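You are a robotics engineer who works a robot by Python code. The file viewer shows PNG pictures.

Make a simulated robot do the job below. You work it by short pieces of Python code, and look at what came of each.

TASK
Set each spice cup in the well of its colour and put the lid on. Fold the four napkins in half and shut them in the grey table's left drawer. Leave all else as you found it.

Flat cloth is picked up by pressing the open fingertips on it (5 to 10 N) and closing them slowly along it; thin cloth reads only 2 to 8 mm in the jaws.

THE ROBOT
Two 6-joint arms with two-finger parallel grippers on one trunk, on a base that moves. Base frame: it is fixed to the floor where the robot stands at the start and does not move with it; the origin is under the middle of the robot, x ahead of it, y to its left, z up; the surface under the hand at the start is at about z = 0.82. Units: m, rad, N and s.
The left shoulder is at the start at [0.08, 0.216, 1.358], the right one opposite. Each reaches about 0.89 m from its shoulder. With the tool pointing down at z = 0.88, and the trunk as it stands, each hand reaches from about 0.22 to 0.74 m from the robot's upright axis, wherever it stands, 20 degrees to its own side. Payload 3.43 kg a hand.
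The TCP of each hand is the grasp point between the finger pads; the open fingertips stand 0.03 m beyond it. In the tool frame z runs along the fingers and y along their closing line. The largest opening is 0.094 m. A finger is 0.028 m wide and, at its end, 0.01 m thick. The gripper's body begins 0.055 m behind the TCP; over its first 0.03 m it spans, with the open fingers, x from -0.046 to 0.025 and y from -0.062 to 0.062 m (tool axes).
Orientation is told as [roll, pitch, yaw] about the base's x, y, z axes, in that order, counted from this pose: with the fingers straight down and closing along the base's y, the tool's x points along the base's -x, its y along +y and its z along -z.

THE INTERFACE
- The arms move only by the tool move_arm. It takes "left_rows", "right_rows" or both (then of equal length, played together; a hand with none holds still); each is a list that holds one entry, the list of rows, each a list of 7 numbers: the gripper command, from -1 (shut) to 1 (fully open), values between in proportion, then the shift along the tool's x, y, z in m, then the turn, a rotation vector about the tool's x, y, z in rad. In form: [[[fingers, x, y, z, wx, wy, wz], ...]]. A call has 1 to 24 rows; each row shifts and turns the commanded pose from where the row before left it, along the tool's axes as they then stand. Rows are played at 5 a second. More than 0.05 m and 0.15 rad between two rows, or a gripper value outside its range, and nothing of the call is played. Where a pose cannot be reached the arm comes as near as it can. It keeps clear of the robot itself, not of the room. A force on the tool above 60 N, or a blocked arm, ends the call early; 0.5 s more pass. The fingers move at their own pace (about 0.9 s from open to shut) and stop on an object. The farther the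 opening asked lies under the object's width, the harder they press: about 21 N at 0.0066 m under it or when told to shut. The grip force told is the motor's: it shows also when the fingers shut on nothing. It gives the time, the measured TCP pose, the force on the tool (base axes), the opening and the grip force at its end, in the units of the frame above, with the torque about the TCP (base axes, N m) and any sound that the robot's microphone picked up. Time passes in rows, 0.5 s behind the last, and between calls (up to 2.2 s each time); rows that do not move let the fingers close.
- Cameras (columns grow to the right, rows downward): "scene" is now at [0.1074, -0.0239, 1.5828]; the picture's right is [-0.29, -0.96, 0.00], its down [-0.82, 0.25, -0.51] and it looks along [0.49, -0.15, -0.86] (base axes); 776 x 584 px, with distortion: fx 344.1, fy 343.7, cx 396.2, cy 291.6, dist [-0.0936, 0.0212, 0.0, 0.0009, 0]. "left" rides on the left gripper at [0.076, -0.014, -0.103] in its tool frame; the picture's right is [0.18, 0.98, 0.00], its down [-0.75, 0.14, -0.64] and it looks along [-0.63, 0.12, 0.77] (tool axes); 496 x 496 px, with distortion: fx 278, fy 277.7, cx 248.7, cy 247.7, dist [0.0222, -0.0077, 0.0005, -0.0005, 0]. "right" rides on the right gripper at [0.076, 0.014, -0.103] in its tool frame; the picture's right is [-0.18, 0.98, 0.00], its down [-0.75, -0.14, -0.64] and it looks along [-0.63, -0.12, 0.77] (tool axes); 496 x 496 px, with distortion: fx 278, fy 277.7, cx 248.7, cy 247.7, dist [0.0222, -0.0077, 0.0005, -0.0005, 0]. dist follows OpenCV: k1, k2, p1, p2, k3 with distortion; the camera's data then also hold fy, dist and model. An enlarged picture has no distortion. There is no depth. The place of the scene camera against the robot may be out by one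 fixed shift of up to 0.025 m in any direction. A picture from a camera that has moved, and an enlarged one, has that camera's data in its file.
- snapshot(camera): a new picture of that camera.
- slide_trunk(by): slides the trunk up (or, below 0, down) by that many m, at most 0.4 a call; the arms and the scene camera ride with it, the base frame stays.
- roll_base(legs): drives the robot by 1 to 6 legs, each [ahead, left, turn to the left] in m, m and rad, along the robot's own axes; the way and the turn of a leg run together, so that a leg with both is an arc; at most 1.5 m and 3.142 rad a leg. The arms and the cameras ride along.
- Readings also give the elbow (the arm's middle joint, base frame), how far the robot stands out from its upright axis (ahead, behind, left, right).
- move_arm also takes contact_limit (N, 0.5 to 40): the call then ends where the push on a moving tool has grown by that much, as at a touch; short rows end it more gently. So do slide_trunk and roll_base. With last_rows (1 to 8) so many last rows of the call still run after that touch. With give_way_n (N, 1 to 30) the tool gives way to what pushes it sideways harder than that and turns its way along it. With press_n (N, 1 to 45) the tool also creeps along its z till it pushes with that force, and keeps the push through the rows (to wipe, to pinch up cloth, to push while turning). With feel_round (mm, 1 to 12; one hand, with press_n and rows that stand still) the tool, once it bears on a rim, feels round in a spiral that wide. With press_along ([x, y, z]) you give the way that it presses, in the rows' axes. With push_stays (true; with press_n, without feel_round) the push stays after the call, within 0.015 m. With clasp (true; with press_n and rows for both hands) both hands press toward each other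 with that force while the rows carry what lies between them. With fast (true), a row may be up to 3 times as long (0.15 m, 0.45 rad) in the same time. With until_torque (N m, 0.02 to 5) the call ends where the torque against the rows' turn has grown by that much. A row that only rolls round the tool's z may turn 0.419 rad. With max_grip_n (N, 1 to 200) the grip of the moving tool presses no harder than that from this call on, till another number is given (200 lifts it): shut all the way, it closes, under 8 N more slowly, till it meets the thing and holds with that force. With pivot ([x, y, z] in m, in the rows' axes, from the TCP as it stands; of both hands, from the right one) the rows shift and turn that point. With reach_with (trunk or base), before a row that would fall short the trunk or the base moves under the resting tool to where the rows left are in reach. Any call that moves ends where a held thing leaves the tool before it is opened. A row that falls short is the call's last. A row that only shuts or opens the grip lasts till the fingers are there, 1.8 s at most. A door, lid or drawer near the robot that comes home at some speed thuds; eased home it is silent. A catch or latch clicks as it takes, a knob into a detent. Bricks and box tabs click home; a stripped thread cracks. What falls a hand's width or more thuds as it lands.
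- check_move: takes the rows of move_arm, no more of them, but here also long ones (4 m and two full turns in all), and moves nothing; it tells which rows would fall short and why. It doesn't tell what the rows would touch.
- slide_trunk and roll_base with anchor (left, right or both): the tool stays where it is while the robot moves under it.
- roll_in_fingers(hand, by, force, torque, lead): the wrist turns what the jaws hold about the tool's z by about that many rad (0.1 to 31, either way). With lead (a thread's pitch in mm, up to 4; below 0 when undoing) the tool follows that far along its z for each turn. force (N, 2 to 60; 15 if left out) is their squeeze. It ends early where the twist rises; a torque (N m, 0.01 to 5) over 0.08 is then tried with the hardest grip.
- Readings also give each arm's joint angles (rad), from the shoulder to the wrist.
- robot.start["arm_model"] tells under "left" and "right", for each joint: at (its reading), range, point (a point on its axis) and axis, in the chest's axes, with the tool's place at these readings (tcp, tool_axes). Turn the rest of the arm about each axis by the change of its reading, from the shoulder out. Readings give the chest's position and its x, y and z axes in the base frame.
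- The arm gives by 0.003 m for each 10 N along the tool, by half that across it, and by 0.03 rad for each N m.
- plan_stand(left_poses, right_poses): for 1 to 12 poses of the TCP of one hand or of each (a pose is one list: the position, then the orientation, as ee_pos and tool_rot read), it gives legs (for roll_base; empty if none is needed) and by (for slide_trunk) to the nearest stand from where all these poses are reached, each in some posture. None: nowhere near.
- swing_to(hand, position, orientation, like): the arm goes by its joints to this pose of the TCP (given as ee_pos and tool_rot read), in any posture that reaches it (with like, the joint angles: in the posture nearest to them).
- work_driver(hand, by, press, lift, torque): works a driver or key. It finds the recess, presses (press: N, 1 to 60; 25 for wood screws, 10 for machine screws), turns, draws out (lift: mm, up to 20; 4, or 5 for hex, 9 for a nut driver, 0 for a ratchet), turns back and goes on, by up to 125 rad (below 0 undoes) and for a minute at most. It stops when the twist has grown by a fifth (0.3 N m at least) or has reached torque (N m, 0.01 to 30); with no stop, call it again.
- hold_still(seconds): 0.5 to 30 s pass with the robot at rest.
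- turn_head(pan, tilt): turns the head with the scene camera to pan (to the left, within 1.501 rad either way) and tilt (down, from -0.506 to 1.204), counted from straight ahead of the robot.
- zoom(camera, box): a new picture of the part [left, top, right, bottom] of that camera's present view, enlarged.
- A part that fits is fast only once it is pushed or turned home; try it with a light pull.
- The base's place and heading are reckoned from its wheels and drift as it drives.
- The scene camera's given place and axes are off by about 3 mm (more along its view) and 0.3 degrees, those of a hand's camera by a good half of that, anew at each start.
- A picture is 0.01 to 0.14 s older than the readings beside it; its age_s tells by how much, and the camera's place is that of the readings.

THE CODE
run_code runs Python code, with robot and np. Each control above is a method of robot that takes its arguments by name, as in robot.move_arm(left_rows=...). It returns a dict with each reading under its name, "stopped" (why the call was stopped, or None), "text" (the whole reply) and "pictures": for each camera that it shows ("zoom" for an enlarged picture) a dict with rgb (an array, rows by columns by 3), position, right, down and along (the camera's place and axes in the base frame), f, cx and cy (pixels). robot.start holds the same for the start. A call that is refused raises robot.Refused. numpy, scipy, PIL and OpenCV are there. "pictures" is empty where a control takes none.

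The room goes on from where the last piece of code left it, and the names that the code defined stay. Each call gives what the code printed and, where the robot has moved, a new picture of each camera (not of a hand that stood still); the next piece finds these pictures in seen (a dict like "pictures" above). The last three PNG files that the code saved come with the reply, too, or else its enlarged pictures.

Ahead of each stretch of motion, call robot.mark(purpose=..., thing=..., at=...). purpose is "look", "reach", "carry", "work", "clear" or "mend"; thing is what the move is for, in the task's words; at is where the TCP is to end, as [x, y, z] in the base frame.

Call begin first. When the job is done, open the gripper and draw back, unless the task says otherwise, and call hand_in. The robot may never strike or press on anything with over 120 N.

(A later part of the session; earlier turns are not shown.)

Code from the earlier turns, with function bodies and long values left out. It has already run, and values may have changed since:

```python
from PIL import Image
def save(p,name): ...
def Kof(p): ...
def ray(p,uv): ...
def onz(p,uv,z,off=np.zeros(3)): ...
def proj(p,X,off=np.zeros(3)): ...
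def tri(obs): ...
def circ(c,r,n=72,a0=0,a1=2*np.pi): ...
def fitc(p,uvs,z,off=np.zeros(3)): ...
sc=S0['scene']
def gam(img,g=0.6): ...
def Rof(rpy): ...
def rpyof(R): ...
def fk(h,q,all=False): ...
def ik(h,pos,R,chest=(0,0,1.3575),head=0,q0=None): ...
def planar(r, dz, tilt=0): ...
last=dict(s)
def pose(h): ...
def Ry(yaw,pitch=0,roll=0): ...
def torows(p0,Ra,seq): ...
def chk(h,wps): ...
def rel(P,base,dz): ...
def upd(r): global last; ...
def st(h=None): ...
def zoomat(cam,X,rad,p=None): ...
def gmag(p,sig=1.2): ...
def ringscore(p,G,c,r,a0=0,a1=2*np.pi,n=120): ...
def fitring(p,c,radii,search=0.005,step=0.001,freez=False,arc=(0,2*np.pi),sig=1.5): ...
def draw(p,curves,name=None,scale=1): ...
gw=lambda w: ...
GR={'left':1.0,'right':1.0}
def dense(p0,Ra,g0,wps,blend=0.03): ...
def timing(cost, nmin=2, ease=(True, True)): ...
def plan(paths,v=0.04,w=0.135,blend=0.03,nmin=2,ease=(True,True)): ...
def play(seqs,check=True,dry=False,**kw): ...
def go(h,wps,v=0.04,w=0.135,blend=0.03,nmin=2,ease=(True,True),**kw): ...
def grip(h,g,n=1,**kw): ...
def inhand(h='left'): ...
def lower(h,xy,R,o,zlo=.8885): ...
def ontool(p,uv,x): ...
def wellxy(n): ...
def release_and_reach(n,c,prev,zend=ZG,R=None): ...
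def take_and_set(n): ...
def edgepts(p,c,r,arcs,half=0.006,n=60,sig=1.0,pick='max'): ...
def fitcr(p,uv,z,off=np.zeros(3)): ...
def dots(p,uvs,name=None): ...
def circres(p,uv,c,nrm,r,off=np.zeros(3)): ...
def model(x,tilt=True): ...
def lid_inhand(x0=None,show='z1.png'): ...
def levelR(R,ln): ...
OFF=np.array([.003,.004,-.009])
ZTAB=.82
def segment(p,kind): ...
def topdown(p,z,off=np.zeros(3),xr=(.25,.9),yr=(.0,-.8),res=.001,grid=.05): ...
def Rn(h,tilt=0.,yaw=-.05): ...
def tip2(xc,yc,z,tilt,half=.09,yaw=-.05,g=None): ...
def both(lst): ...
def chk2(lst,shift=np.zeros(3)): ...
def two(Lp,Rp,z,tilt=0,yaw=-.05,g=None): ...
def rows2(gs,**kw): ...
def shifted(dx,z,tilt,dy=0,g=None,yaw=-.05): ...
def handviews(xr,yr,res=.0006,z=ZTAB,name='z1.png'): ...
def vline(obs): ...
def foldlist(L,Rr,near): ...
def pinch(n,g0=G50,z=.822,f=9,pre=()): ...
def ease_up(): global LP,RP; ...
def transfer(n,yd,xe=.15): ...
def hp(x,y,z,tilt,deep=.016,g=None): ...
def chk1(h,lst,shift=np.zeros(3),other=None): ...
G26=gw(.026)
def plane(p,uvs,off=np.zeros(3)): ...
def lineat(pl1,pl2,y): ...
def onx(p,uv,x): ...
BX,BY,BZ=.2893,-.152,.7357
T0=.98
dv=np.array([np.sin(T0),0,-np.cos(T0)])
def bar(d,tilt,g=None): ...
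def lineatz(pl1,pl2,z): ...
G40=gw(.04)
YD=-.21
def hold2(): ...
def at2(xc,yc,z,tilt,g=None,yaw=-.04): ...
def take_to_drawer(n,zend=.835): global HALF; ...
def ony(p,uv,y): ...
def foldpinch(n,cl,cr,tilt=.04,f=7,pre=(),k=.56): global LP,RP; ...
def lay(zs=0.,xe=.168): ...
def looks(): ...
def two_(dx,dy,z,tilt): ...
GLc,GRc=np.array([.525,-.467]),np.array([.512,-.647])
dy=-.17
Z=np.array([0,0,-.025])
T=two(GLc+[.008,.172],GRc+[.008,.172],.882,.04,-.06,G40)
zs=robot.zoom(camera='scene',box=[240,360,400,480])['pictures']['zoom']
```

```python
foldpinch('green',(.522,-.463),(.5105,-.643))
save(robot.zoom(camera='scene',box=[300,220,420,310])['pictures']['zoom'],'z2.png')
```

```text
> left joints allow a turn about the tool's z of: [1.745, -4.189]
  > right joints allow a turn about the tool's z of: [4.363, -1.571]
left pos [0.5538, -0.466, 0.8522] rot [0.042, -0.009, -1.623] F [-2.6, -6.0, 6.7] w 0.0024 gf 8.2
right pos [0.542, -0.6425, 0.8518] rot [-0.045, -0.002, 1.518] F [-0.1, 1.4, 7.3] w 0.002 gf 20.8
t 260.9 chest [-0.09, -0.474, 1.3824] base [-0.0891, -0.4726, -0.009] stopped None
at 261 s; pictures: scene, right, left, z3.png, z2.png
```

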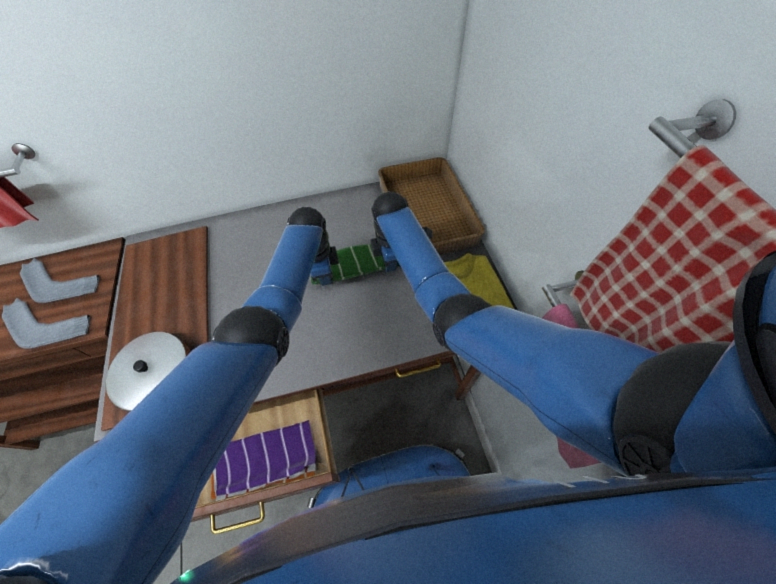

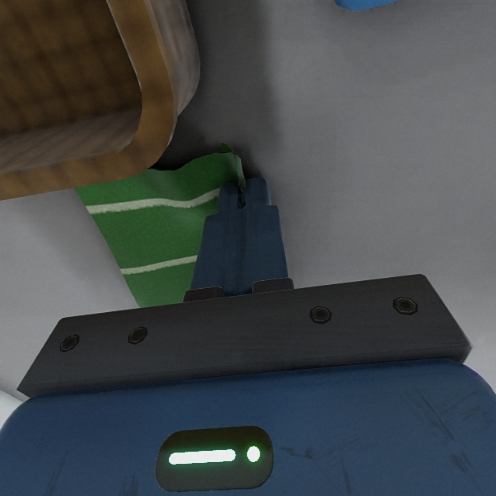

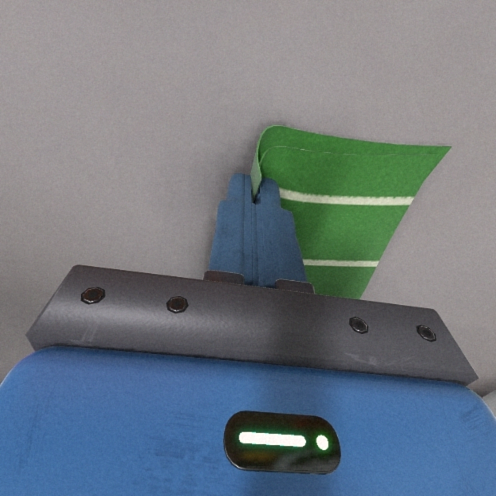

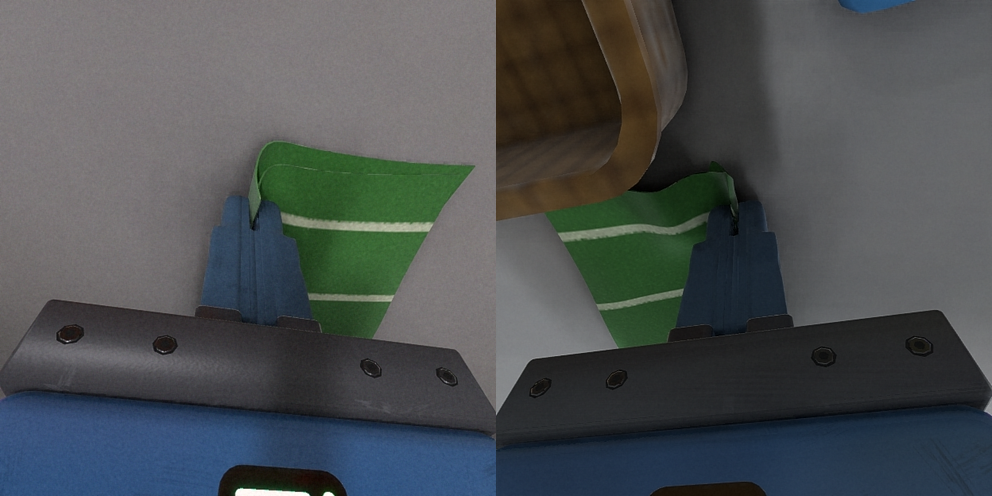

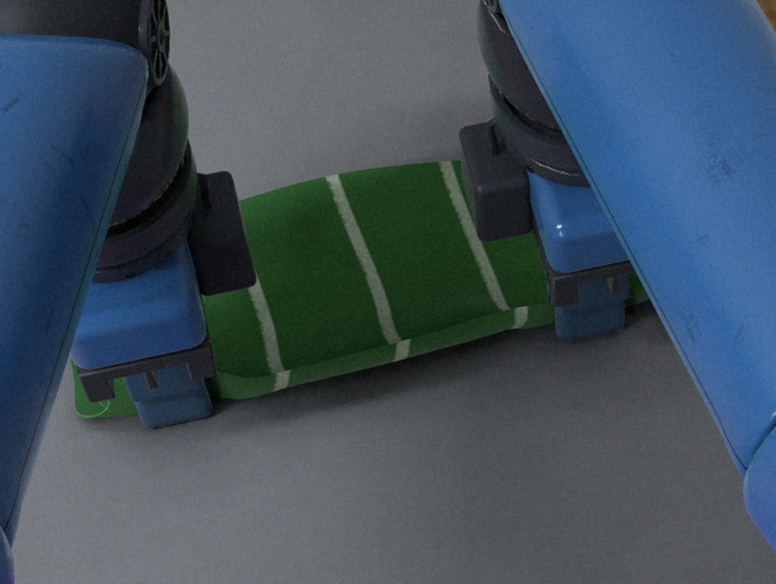

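```python
robot.mark(purpose='carry',thing='green napkin',at=[.162,YD,.76])
a,b=hold2();HALF=np.linalg.norm((a-b)[:2])/2-.001;c=(a+b)/2;print(HALF,c)
lst=[at2(c[0],c[1],.847,.07,yaw=-.06),at2(c[0]-.003,c[1]+.004,.912,.3,yaw=-.06),at2(c[0]-.035,c[1]+.012,.958,.5,yaw=-.05),at2(.39,-.50,.958,.55)]
play(plan(both(lst),v=.03,blend=.03));st()
assert all(last[h+'_gripper_width']>.0012 for h in('left','right'))
upd(robot.roll_base(legs=[[0,.175,0]]));st()
sq=plan(both([at2(.30,-.275,.952,.53),at2(.245,YD,.93,.47),at2(.25,YD,.865,.3)]),v=.03,blend=.03)
play(sq);st()
ims=[robot.zoom(camera=h,box=[0,0,496,300])['pictures']['zoom']['rgb'] for h in('left','right')]
Image.fromarray(np.hstack(ims)).save('z3.png')
zs=robot.zoom(camera='scene',box=[200,340,460,520])['pictures']['zoom'];Image.fromarray(topdown(zs,.79,OFF,xr=(.0,.35),yr=(.12,-.45),res=.0007)).save('z2.png')
```

```text
0.08728192828411445 [ 0.5492 -0.5544  0.822 ]
  > left joints allow a turn about the tool's z of: [1.745, -4.189]
  > right joints allow a turn about the tool's z of: [4.189, -1.745]
left pos [0.3771, -0.41, 0.9805] rot [0.543, 0.007, -1.607] F [-0.8, -2.1, -1.9] w 0.0024 gf 7.8
right pos [0.371, -0.5873, 0.9813] rot [-0.541, 0.0, 1.538] F [2.0, -0.3, 0.8] w 0.002 gf 21.0
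t 263.8 chest [-0.0884, -0.4733, 1.3824] base [-0.0891, -0.4726, -0.009] stopped None
left pos [0.3783, -0.2357, 0.9795] rot [0.543, 0.009, -1.604] F [-1.0, -3.0, -2.5] w 0.0024 gf 8.0
right pos [0.3725, -0.4133, 0.9816] rot [-0.541, 0.002, 1.541] F [1.2, 1.0, -1.4] w 0.002 gf 21.1
t 266.0 chest [-0.0873, -0.3003, 1.3824] base [-0.0859, -0.3051, -0.006] stopped None
  > left joints allow a turn about the tool's z of: [1.571, -4.363]
  > right joints allow a turn about the tool's z of: [3.665, -2.269]
left pos [0.2444, -0.1243, 0.8937] rot [0.3, 0.0, -1.614] F [-0.3, -1.1, -0.6] w 0.0024 gf 7.4
right pos [0.2369, -0.2978, 0.8938] rot [-0.298, -0.003, 1.531] F [1.1, -0.5, 0.8] w 0.002 gf 21.0
t 268.5 chest [-0.0876, -0.3025, 1.3824] base [-0.086, -0.3053, -0.006] stopped None
at 269 s; pictures: scene, right, left, z3.png, z2.png
```

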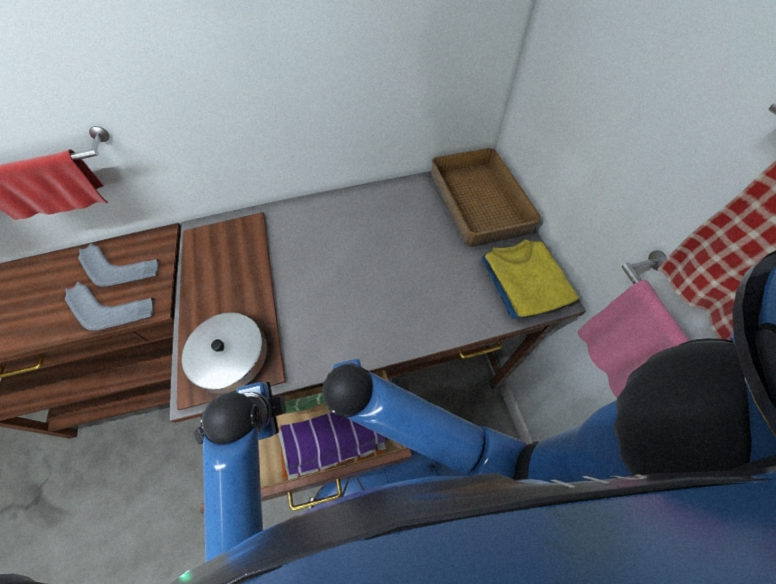

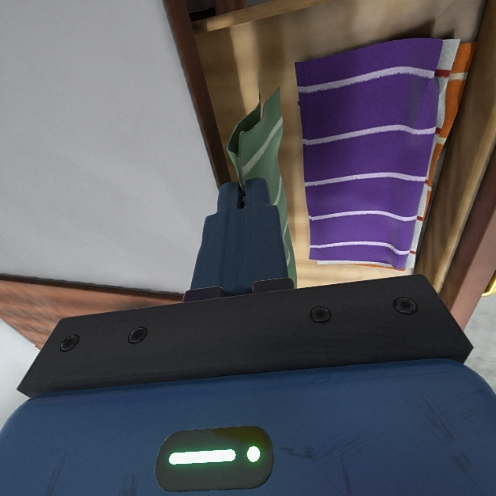

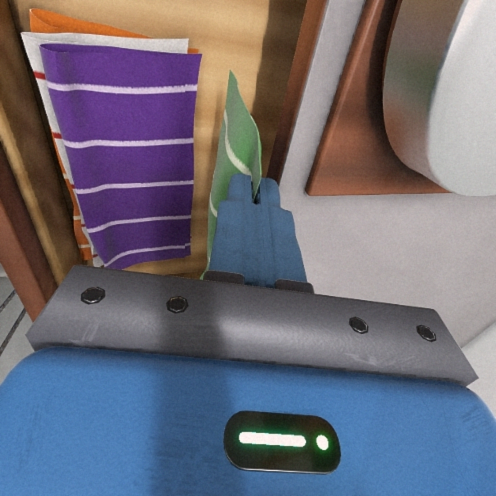

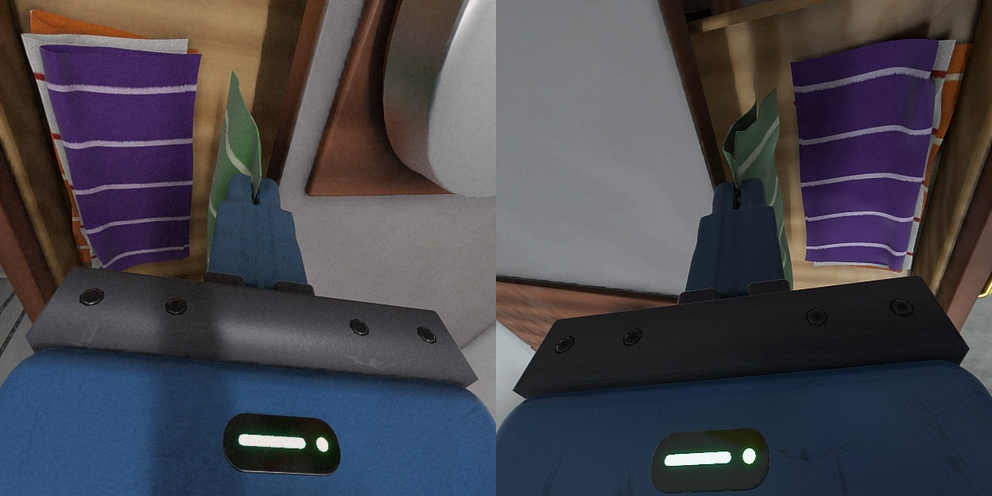

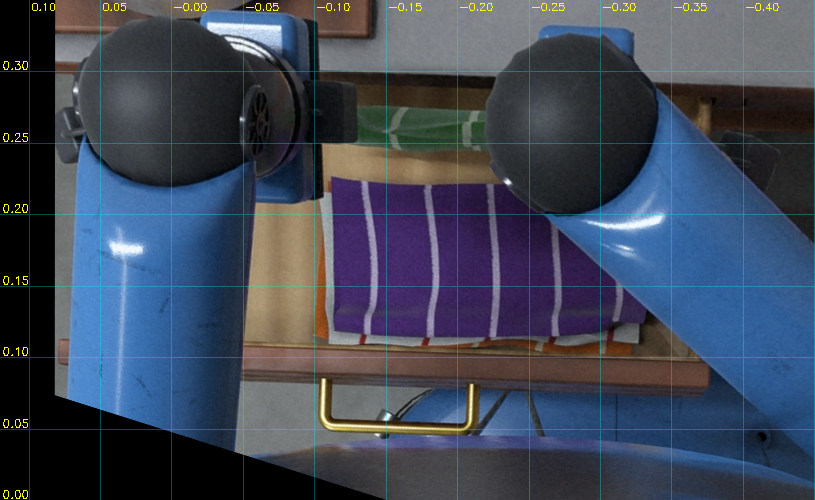

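```python
play(plan(both([at2(.268,YD,.812,.27),at2(.262,YD,.785,.25),at2(.21,YD,.76,.17),at2(.163,YD,.727,.07)]),v=.018,blend=.015));st()
looks()
```

```text
> left joints allow a turn about the tool's z of: [1.571, -4.363]
  > right joints allow a turn about the tool's z of: [3.491, -2.443]
left pos [0.1644, -0.1226, 0.7572] rot [0.07, 0.004, -1.607] F [-0.9, -0.7, -0.8] w 0.0024 gf 8.3
right pos [0.1585, -0.2975, 0.7571] rot [-0.07, 0.002, 1.527] F [0.0, 0.3, 0.5] w 0.002 gf 21.1
t 272.5 chest [-0.0873, -0.3024, 1.3824] base [-0.0859, -0.3053, -0.006] stopped None
at 273 s; pictures: scene, right, left, z1.png, z2.png
```

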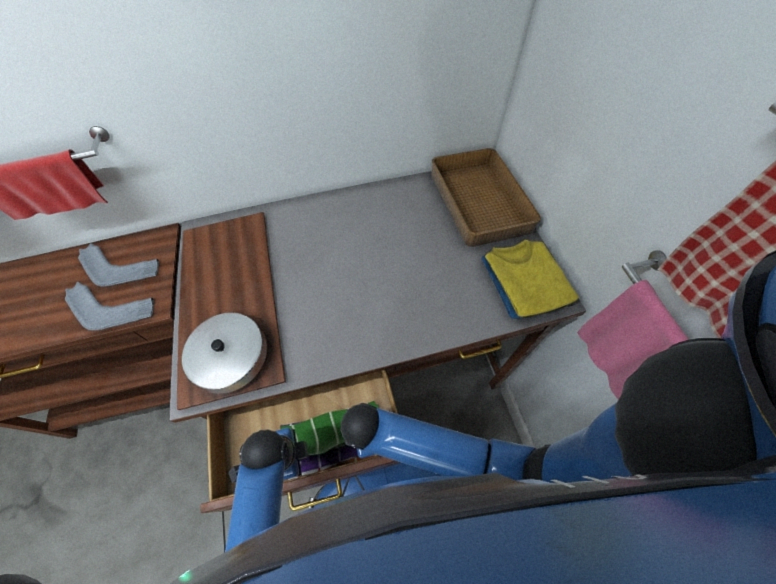

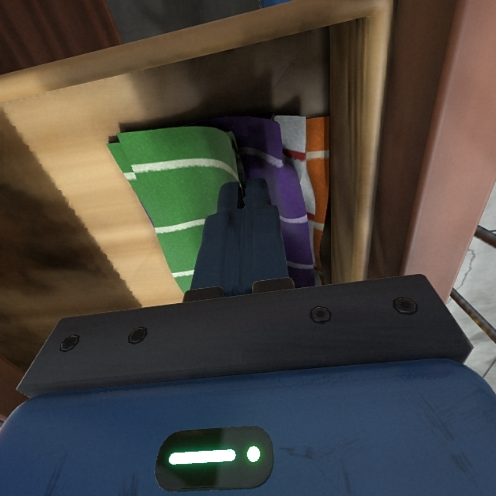

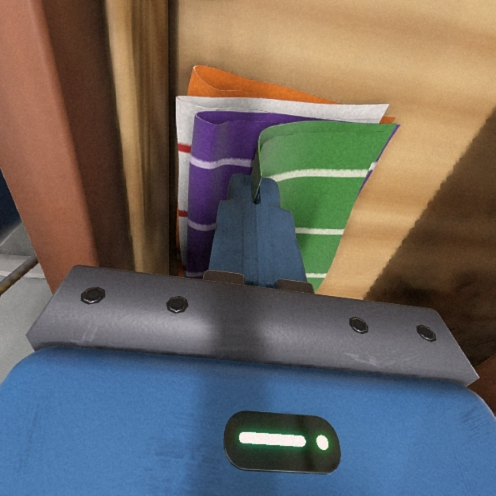

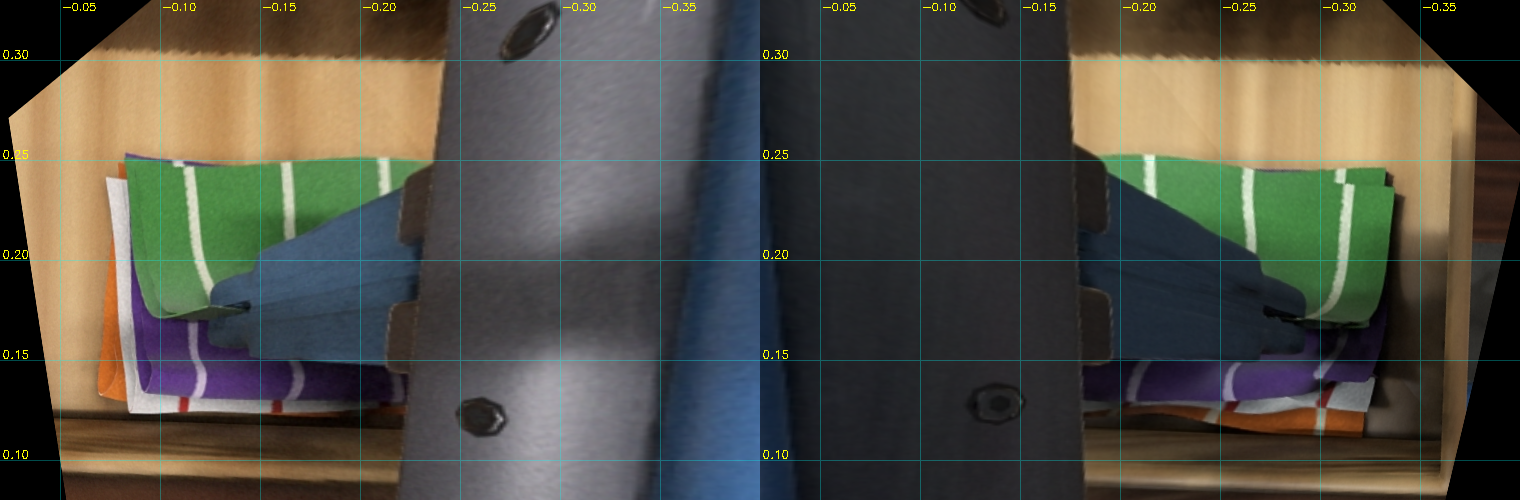

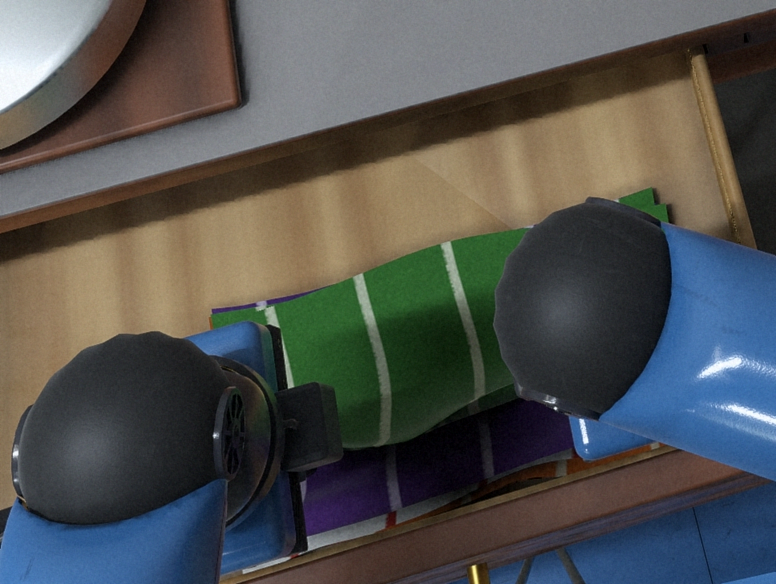

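```python
G22=gw(.022)
D0=.231
def barup(h_,tilt=.15): 
    p,R,_=bar(D0,tilt);return (p-R@[0,0,h_],R,G22)
Lw=[at2(.163,YD,.78,.07,gw(.034))['left'],at2(.15,YD-.01,.83,.1,G22)['left'],barup(.105),barup(.03)]
Rw=[at2(.163,YD,.78,.07,gw(.034))['right'],at2(.19,YD-.03,.86,.1,gw(.034))['right'],(np.array([.25,-.46,.90]),Rn('right',.15),.5),(np.array([.26,-.50,.90]),Rn('right',.15),1.)]
sq=plan({'left':Lw,'right':Rw},v=.035,blend=.02)
play(sq,dry=True)
print(chk1('left',Lw+[bar(D0,.15),bar(.2,.25),bar(.13,.55),bar(.06,.87),bar(.025,T0),bar(-.003,T0),hp(.23,-.152,.775,T0,.014),hp(.2,-.15,.86,.5,.014)],other=Rw[-1]))
```

```text
13 rows: every row is in reach
every row is in reach
at 273 s; pictures: scene
```

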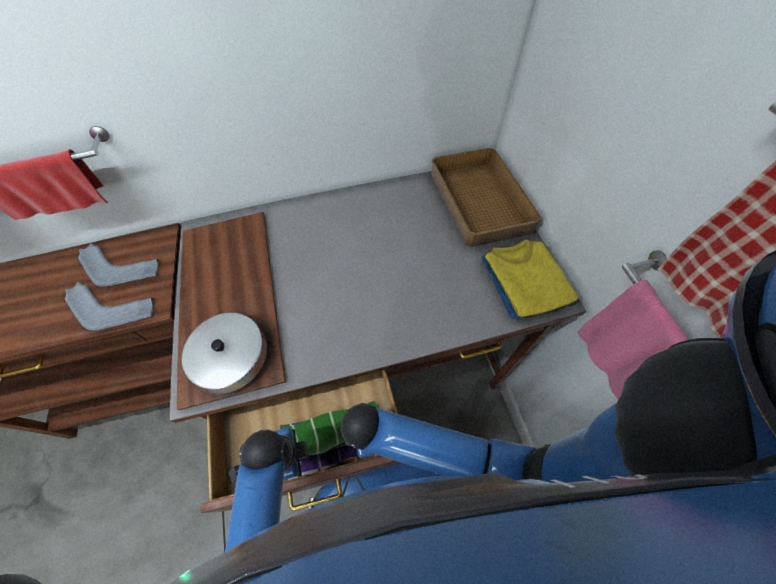

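```python
robot.mark(purpose='clear',thing='green napkin',at=[.16,YD,.81])
rows2([gw(.034)])
robot.mark(purpose='reach',thing='left drawer',at=[.056,-.144,.75])
play(plan({'left':Lw,'right':Rw},v=.035,blend=.02));st()
zs=robot.zoom(camera='scene',box=[240,360,400,480])['pictures']['zoom'];save(zs,'z2.png')
pD=robot.snapshot(camera='left')['pictures']['left']
draw(pD,[np.c_[np.full(30,BX-D0),np.linspace(-.2,-.09,30),np.full(30,BZ)]],'z1.png')
Image.fromarray(topdown(zs,.71,OFF,xr=(.08,.33),yr=(-.02,-.4),res=.0005)).save('z3.png')
```

```text
> left joints allow a turn about the tool's z of: [2.443, -1.745]
  > right joints allow a turn about the tool's z of: [4.363, -1.571]
left pos [0.0519, -0.1443, 0.7791] rot [0.147, -0.002, -1.606] F [-0.8, -0.2, 1.0] w 0.0224 gf 0.0
right pos [0.2597, -0.5, 0.9] rot [-0.155, -0.002, 1.524] F [-0.5, -1.2, 1.6] w 0.0938 gf 0.1
t 277.0 chest [-0.0877, -0.3026, 1.3824] base [-0.0859, -0.3053, -0.006] stopped None
at 277 s; pictures: scene, right, left, z2.png, z1.png, z3.png
```

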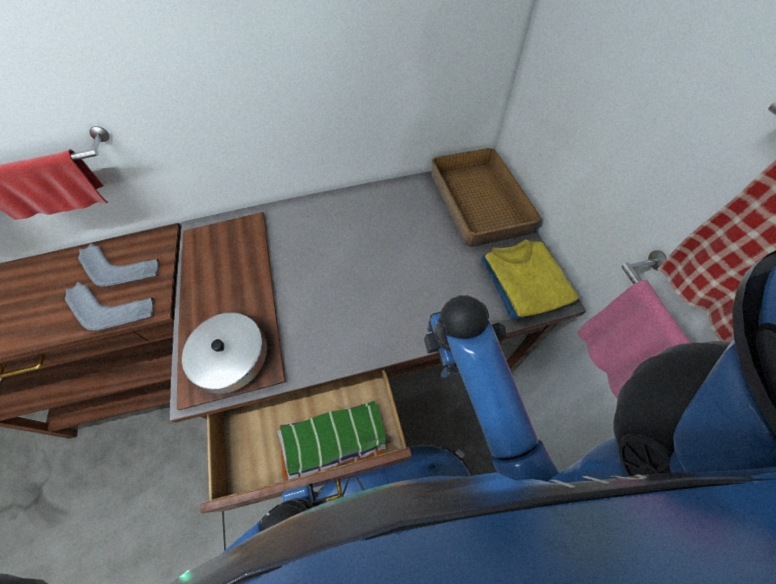

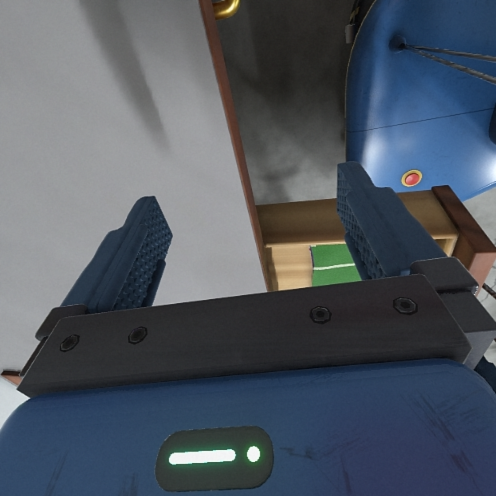

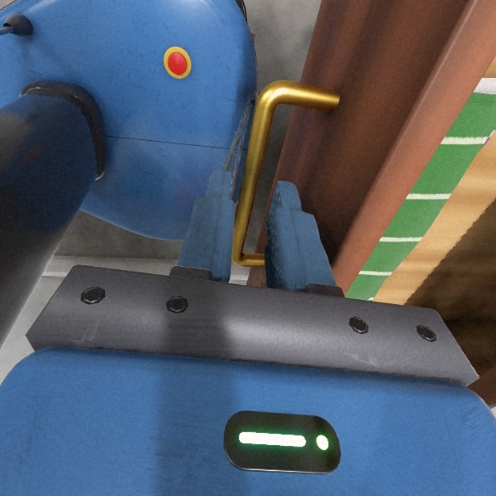

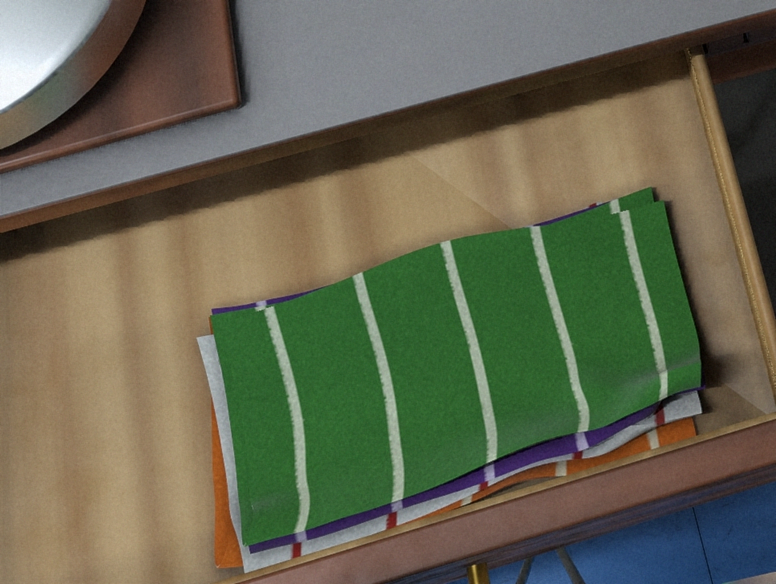

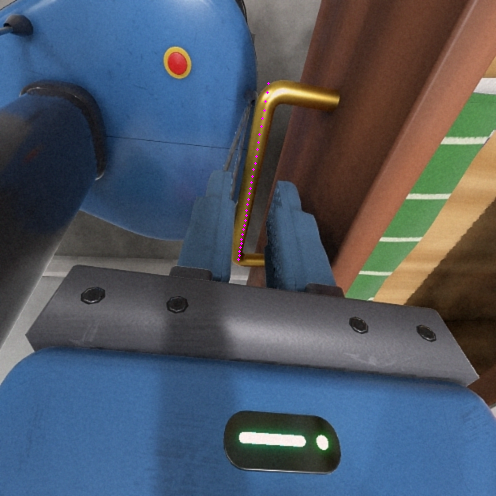

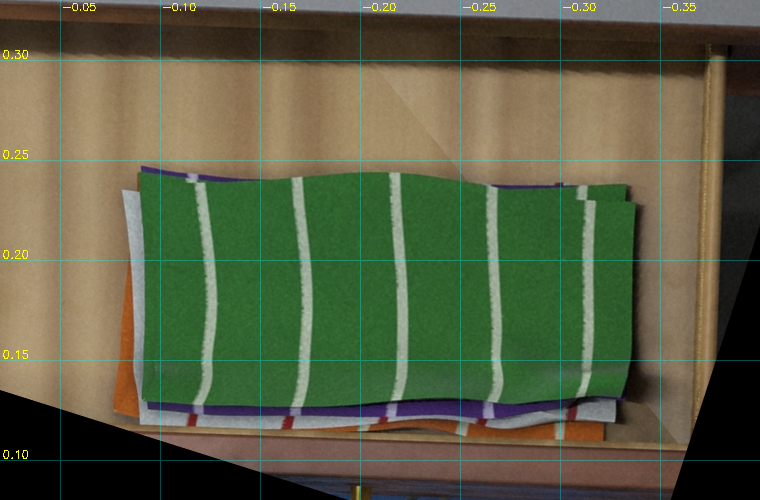

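```python
go('left',[bar(D0,.15,G22)],v=.02)
grip('left',-1);st('left')
assert .006<last['left_gripper_width']<.016
robot.mark(purpose='work',thing='left drawer',at=[.278,-.152,.744])
ds=np.linspace(D0,.02,9)[1:]
tl_=np.interp(ds,[.02,.06,.13,.2,D0],[T0,.87,.55,.25,.15])
go('left',[bar(d,t) for d,t in zip(ds,tl_)],v=.02,w=.09,blend=.005);st('left')
go('left',[bar(-.006,T0)],v=.003,ease=(False,False),contact_limit=10);st('left')
P,R=pose('left');print('bar',P+R@[0,0,.014])
```

```text
> left joints allow a turn about the tool's z of: [2.443, -1.745]
left pos [0.0563, -0.1438, 0.7493] rot [0.155, -0.005, -1.597] F [-1.2, -0.6, -0.9] w 0.0099 gf 20.7
t 279.6 chest [-0.0872, -0.3021, 1.3823] base [-0.0859, -0.3053, -0.006] stopped None
  > left joints allow a turn about the tool's z of: [2.967, -2.967]
left pos [0.2568, -0.1512, 0.743] rot [0.974, 0.0, -1.6] F [-5.9, 2.1, -2.8] w 0.0099 gf 20.7
t 282.6 chest [-0.0877, -0.3017, 1.3823] base [-0.0859, -0.3053, -0.006] stopped None
  > left joints allow a turn about the tool's z of: [2.793, -3.142]
  > heard: thud
left pos [0.2793, -0.152, 0.7429] rot [0.981, -0.002, -1.602] F [-10.1, 2.8, -1.9] w 0.0099 gf 20.8
t 284.7 chest [-0.0891, -0.3019, 1.3823] base [-0.0861, -0.3053, -0.006] stopped None
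bar [ 0.2909 -0.1524  0.7351]
at 285 s; pictures: scene, left
```

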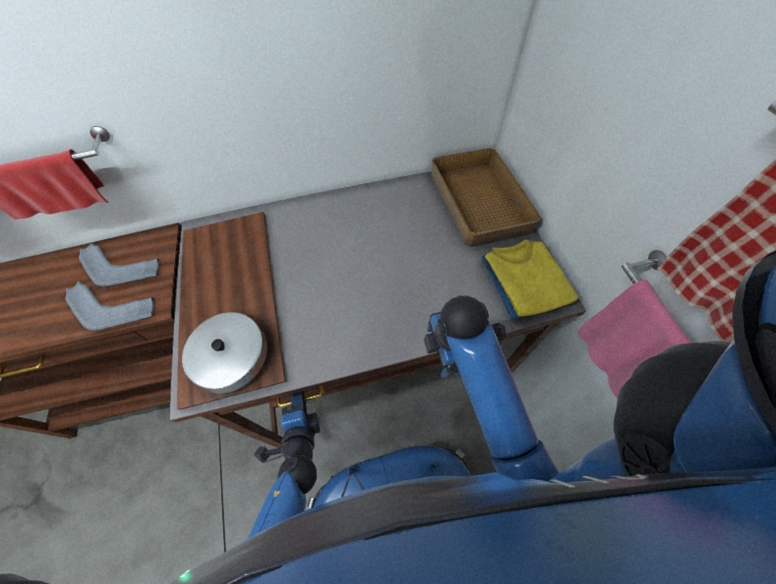

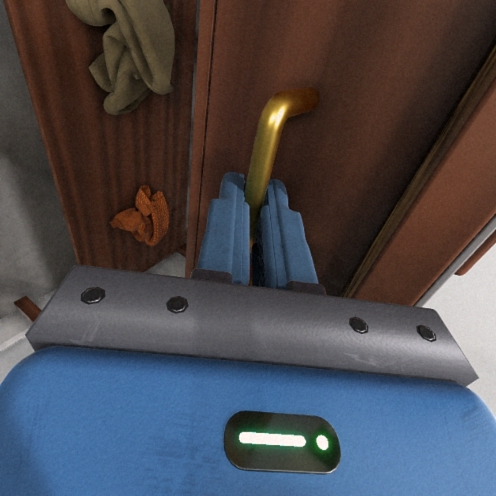

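```python
P,R=pose('left')
robot.mark(purpose='clear',thing='left drawer',at=[.17,-.15,.85])
d=R.T@np.array([-.003,0,0])
upd(robot.move_arm(left_rows=[[[-1,*map(float,d),0,0,0],[G26,0,0,0,0,0,0]]]));GR['left']=G26
go('left',[hp(BX-.05*dv[0],BY,BZ-.05*dv[2],T0,.014,G26),hp(.19,-.15,.83,.6,.014,1.)],v=.03,blend=.015);st()
zs=robot.zoom(camera='scene',box=[150,290,400,460])['pictures']['zoom'];Image.fromarray(gam(zs['rgb'],.8)).save('z1.png')
pE=robot.snapshot(camera='left')['pictures']['left']
draw(pE,[np.c_[BX+.033*(np.linspace(-.21,-.1,30)-BY),np.linspace(-.21,-.1,30),np.full(30,BZ)]],'z2.png')
zs2=robot.zoom(camera='scene',box=[400,130,640,380])['pictures']['zoom']
Image.fromarray(np.hstack([topdown(sc,ZTAB,OFF,xr=(.2,.95),yr=(.7,-1.0),res=.0022,grid=0),topdown(robot.snapshot(camera='scene')['pictures']['scene'],ZTAB,OFF,xr=(.2,.95),yr=(.7,-1.0),res=.0022,grid=0)])).save('z3.png')
```

```text
> left joints allow a turn about the tool's z of: [2.094, -3.665]
left pos [0.1827, -0.1504, 0.8422] rot [0.599, -0.007, -1.606] F [-1.0, -2.0, -1.4] w 0.0938 gf 0.0
right pos [0.2596, -0.4997, 0.8999] rot [-0.155, -0.002, 1.524] F [0.1, -1.0, 2.3] w 0.0938 gf 0.1
t 288.7 chest [-0.0875, -0.3025, 1.3824] base [-0.0859, -0.3053, -0.006] stopped None
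at 289 s; pictures: scene, left, z1.png, z2.png, z3.png
```

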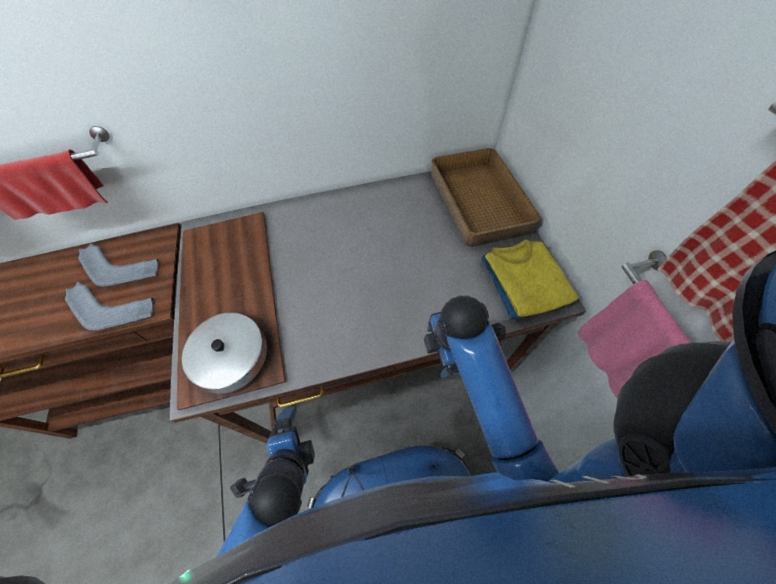

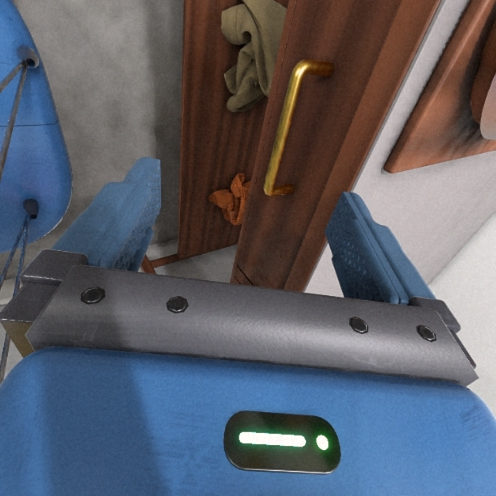

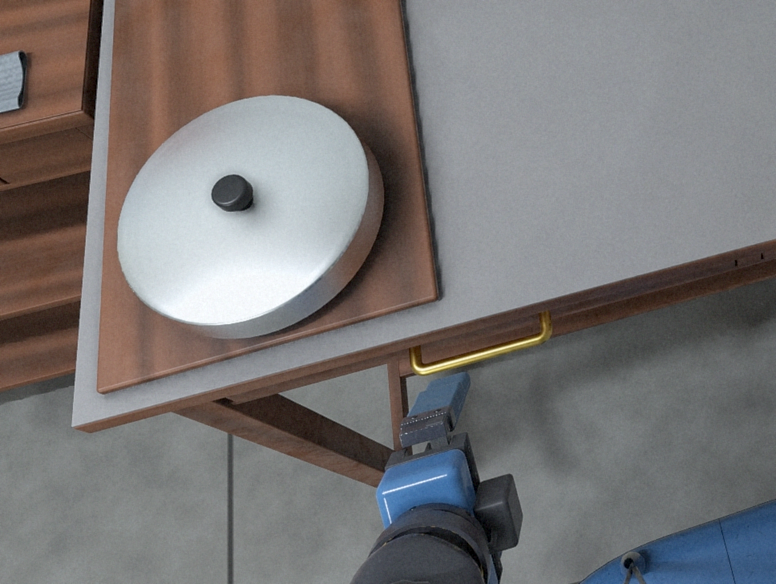

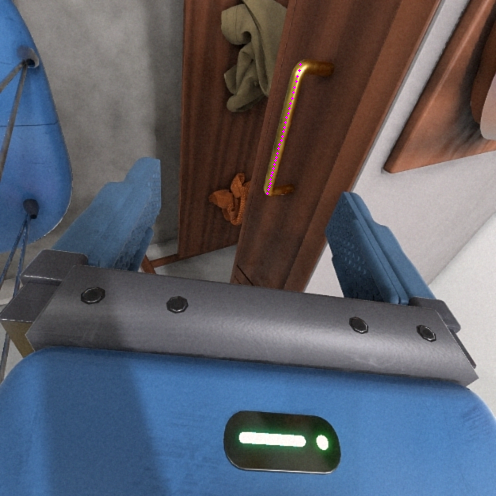

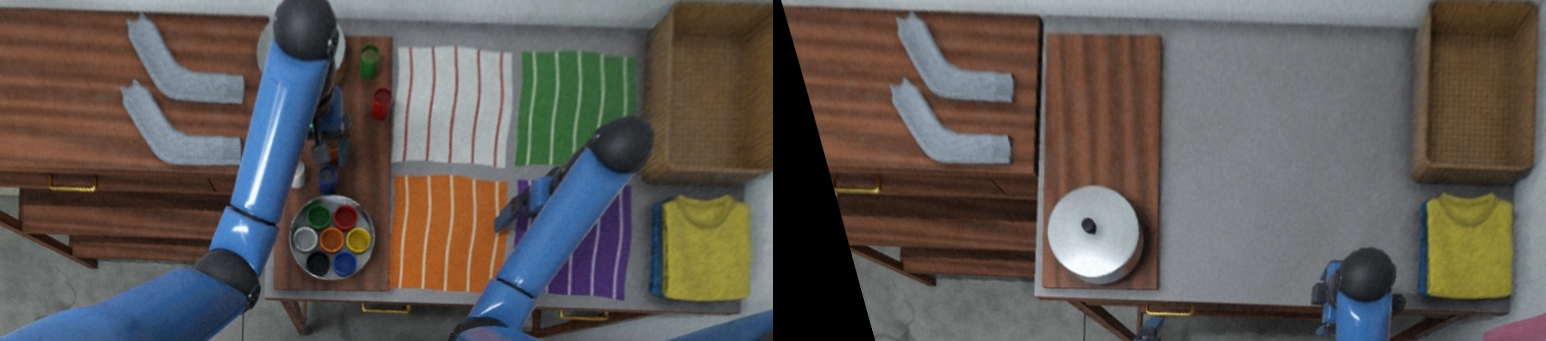

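Request:
hand_in()

```text
Handed in.
```

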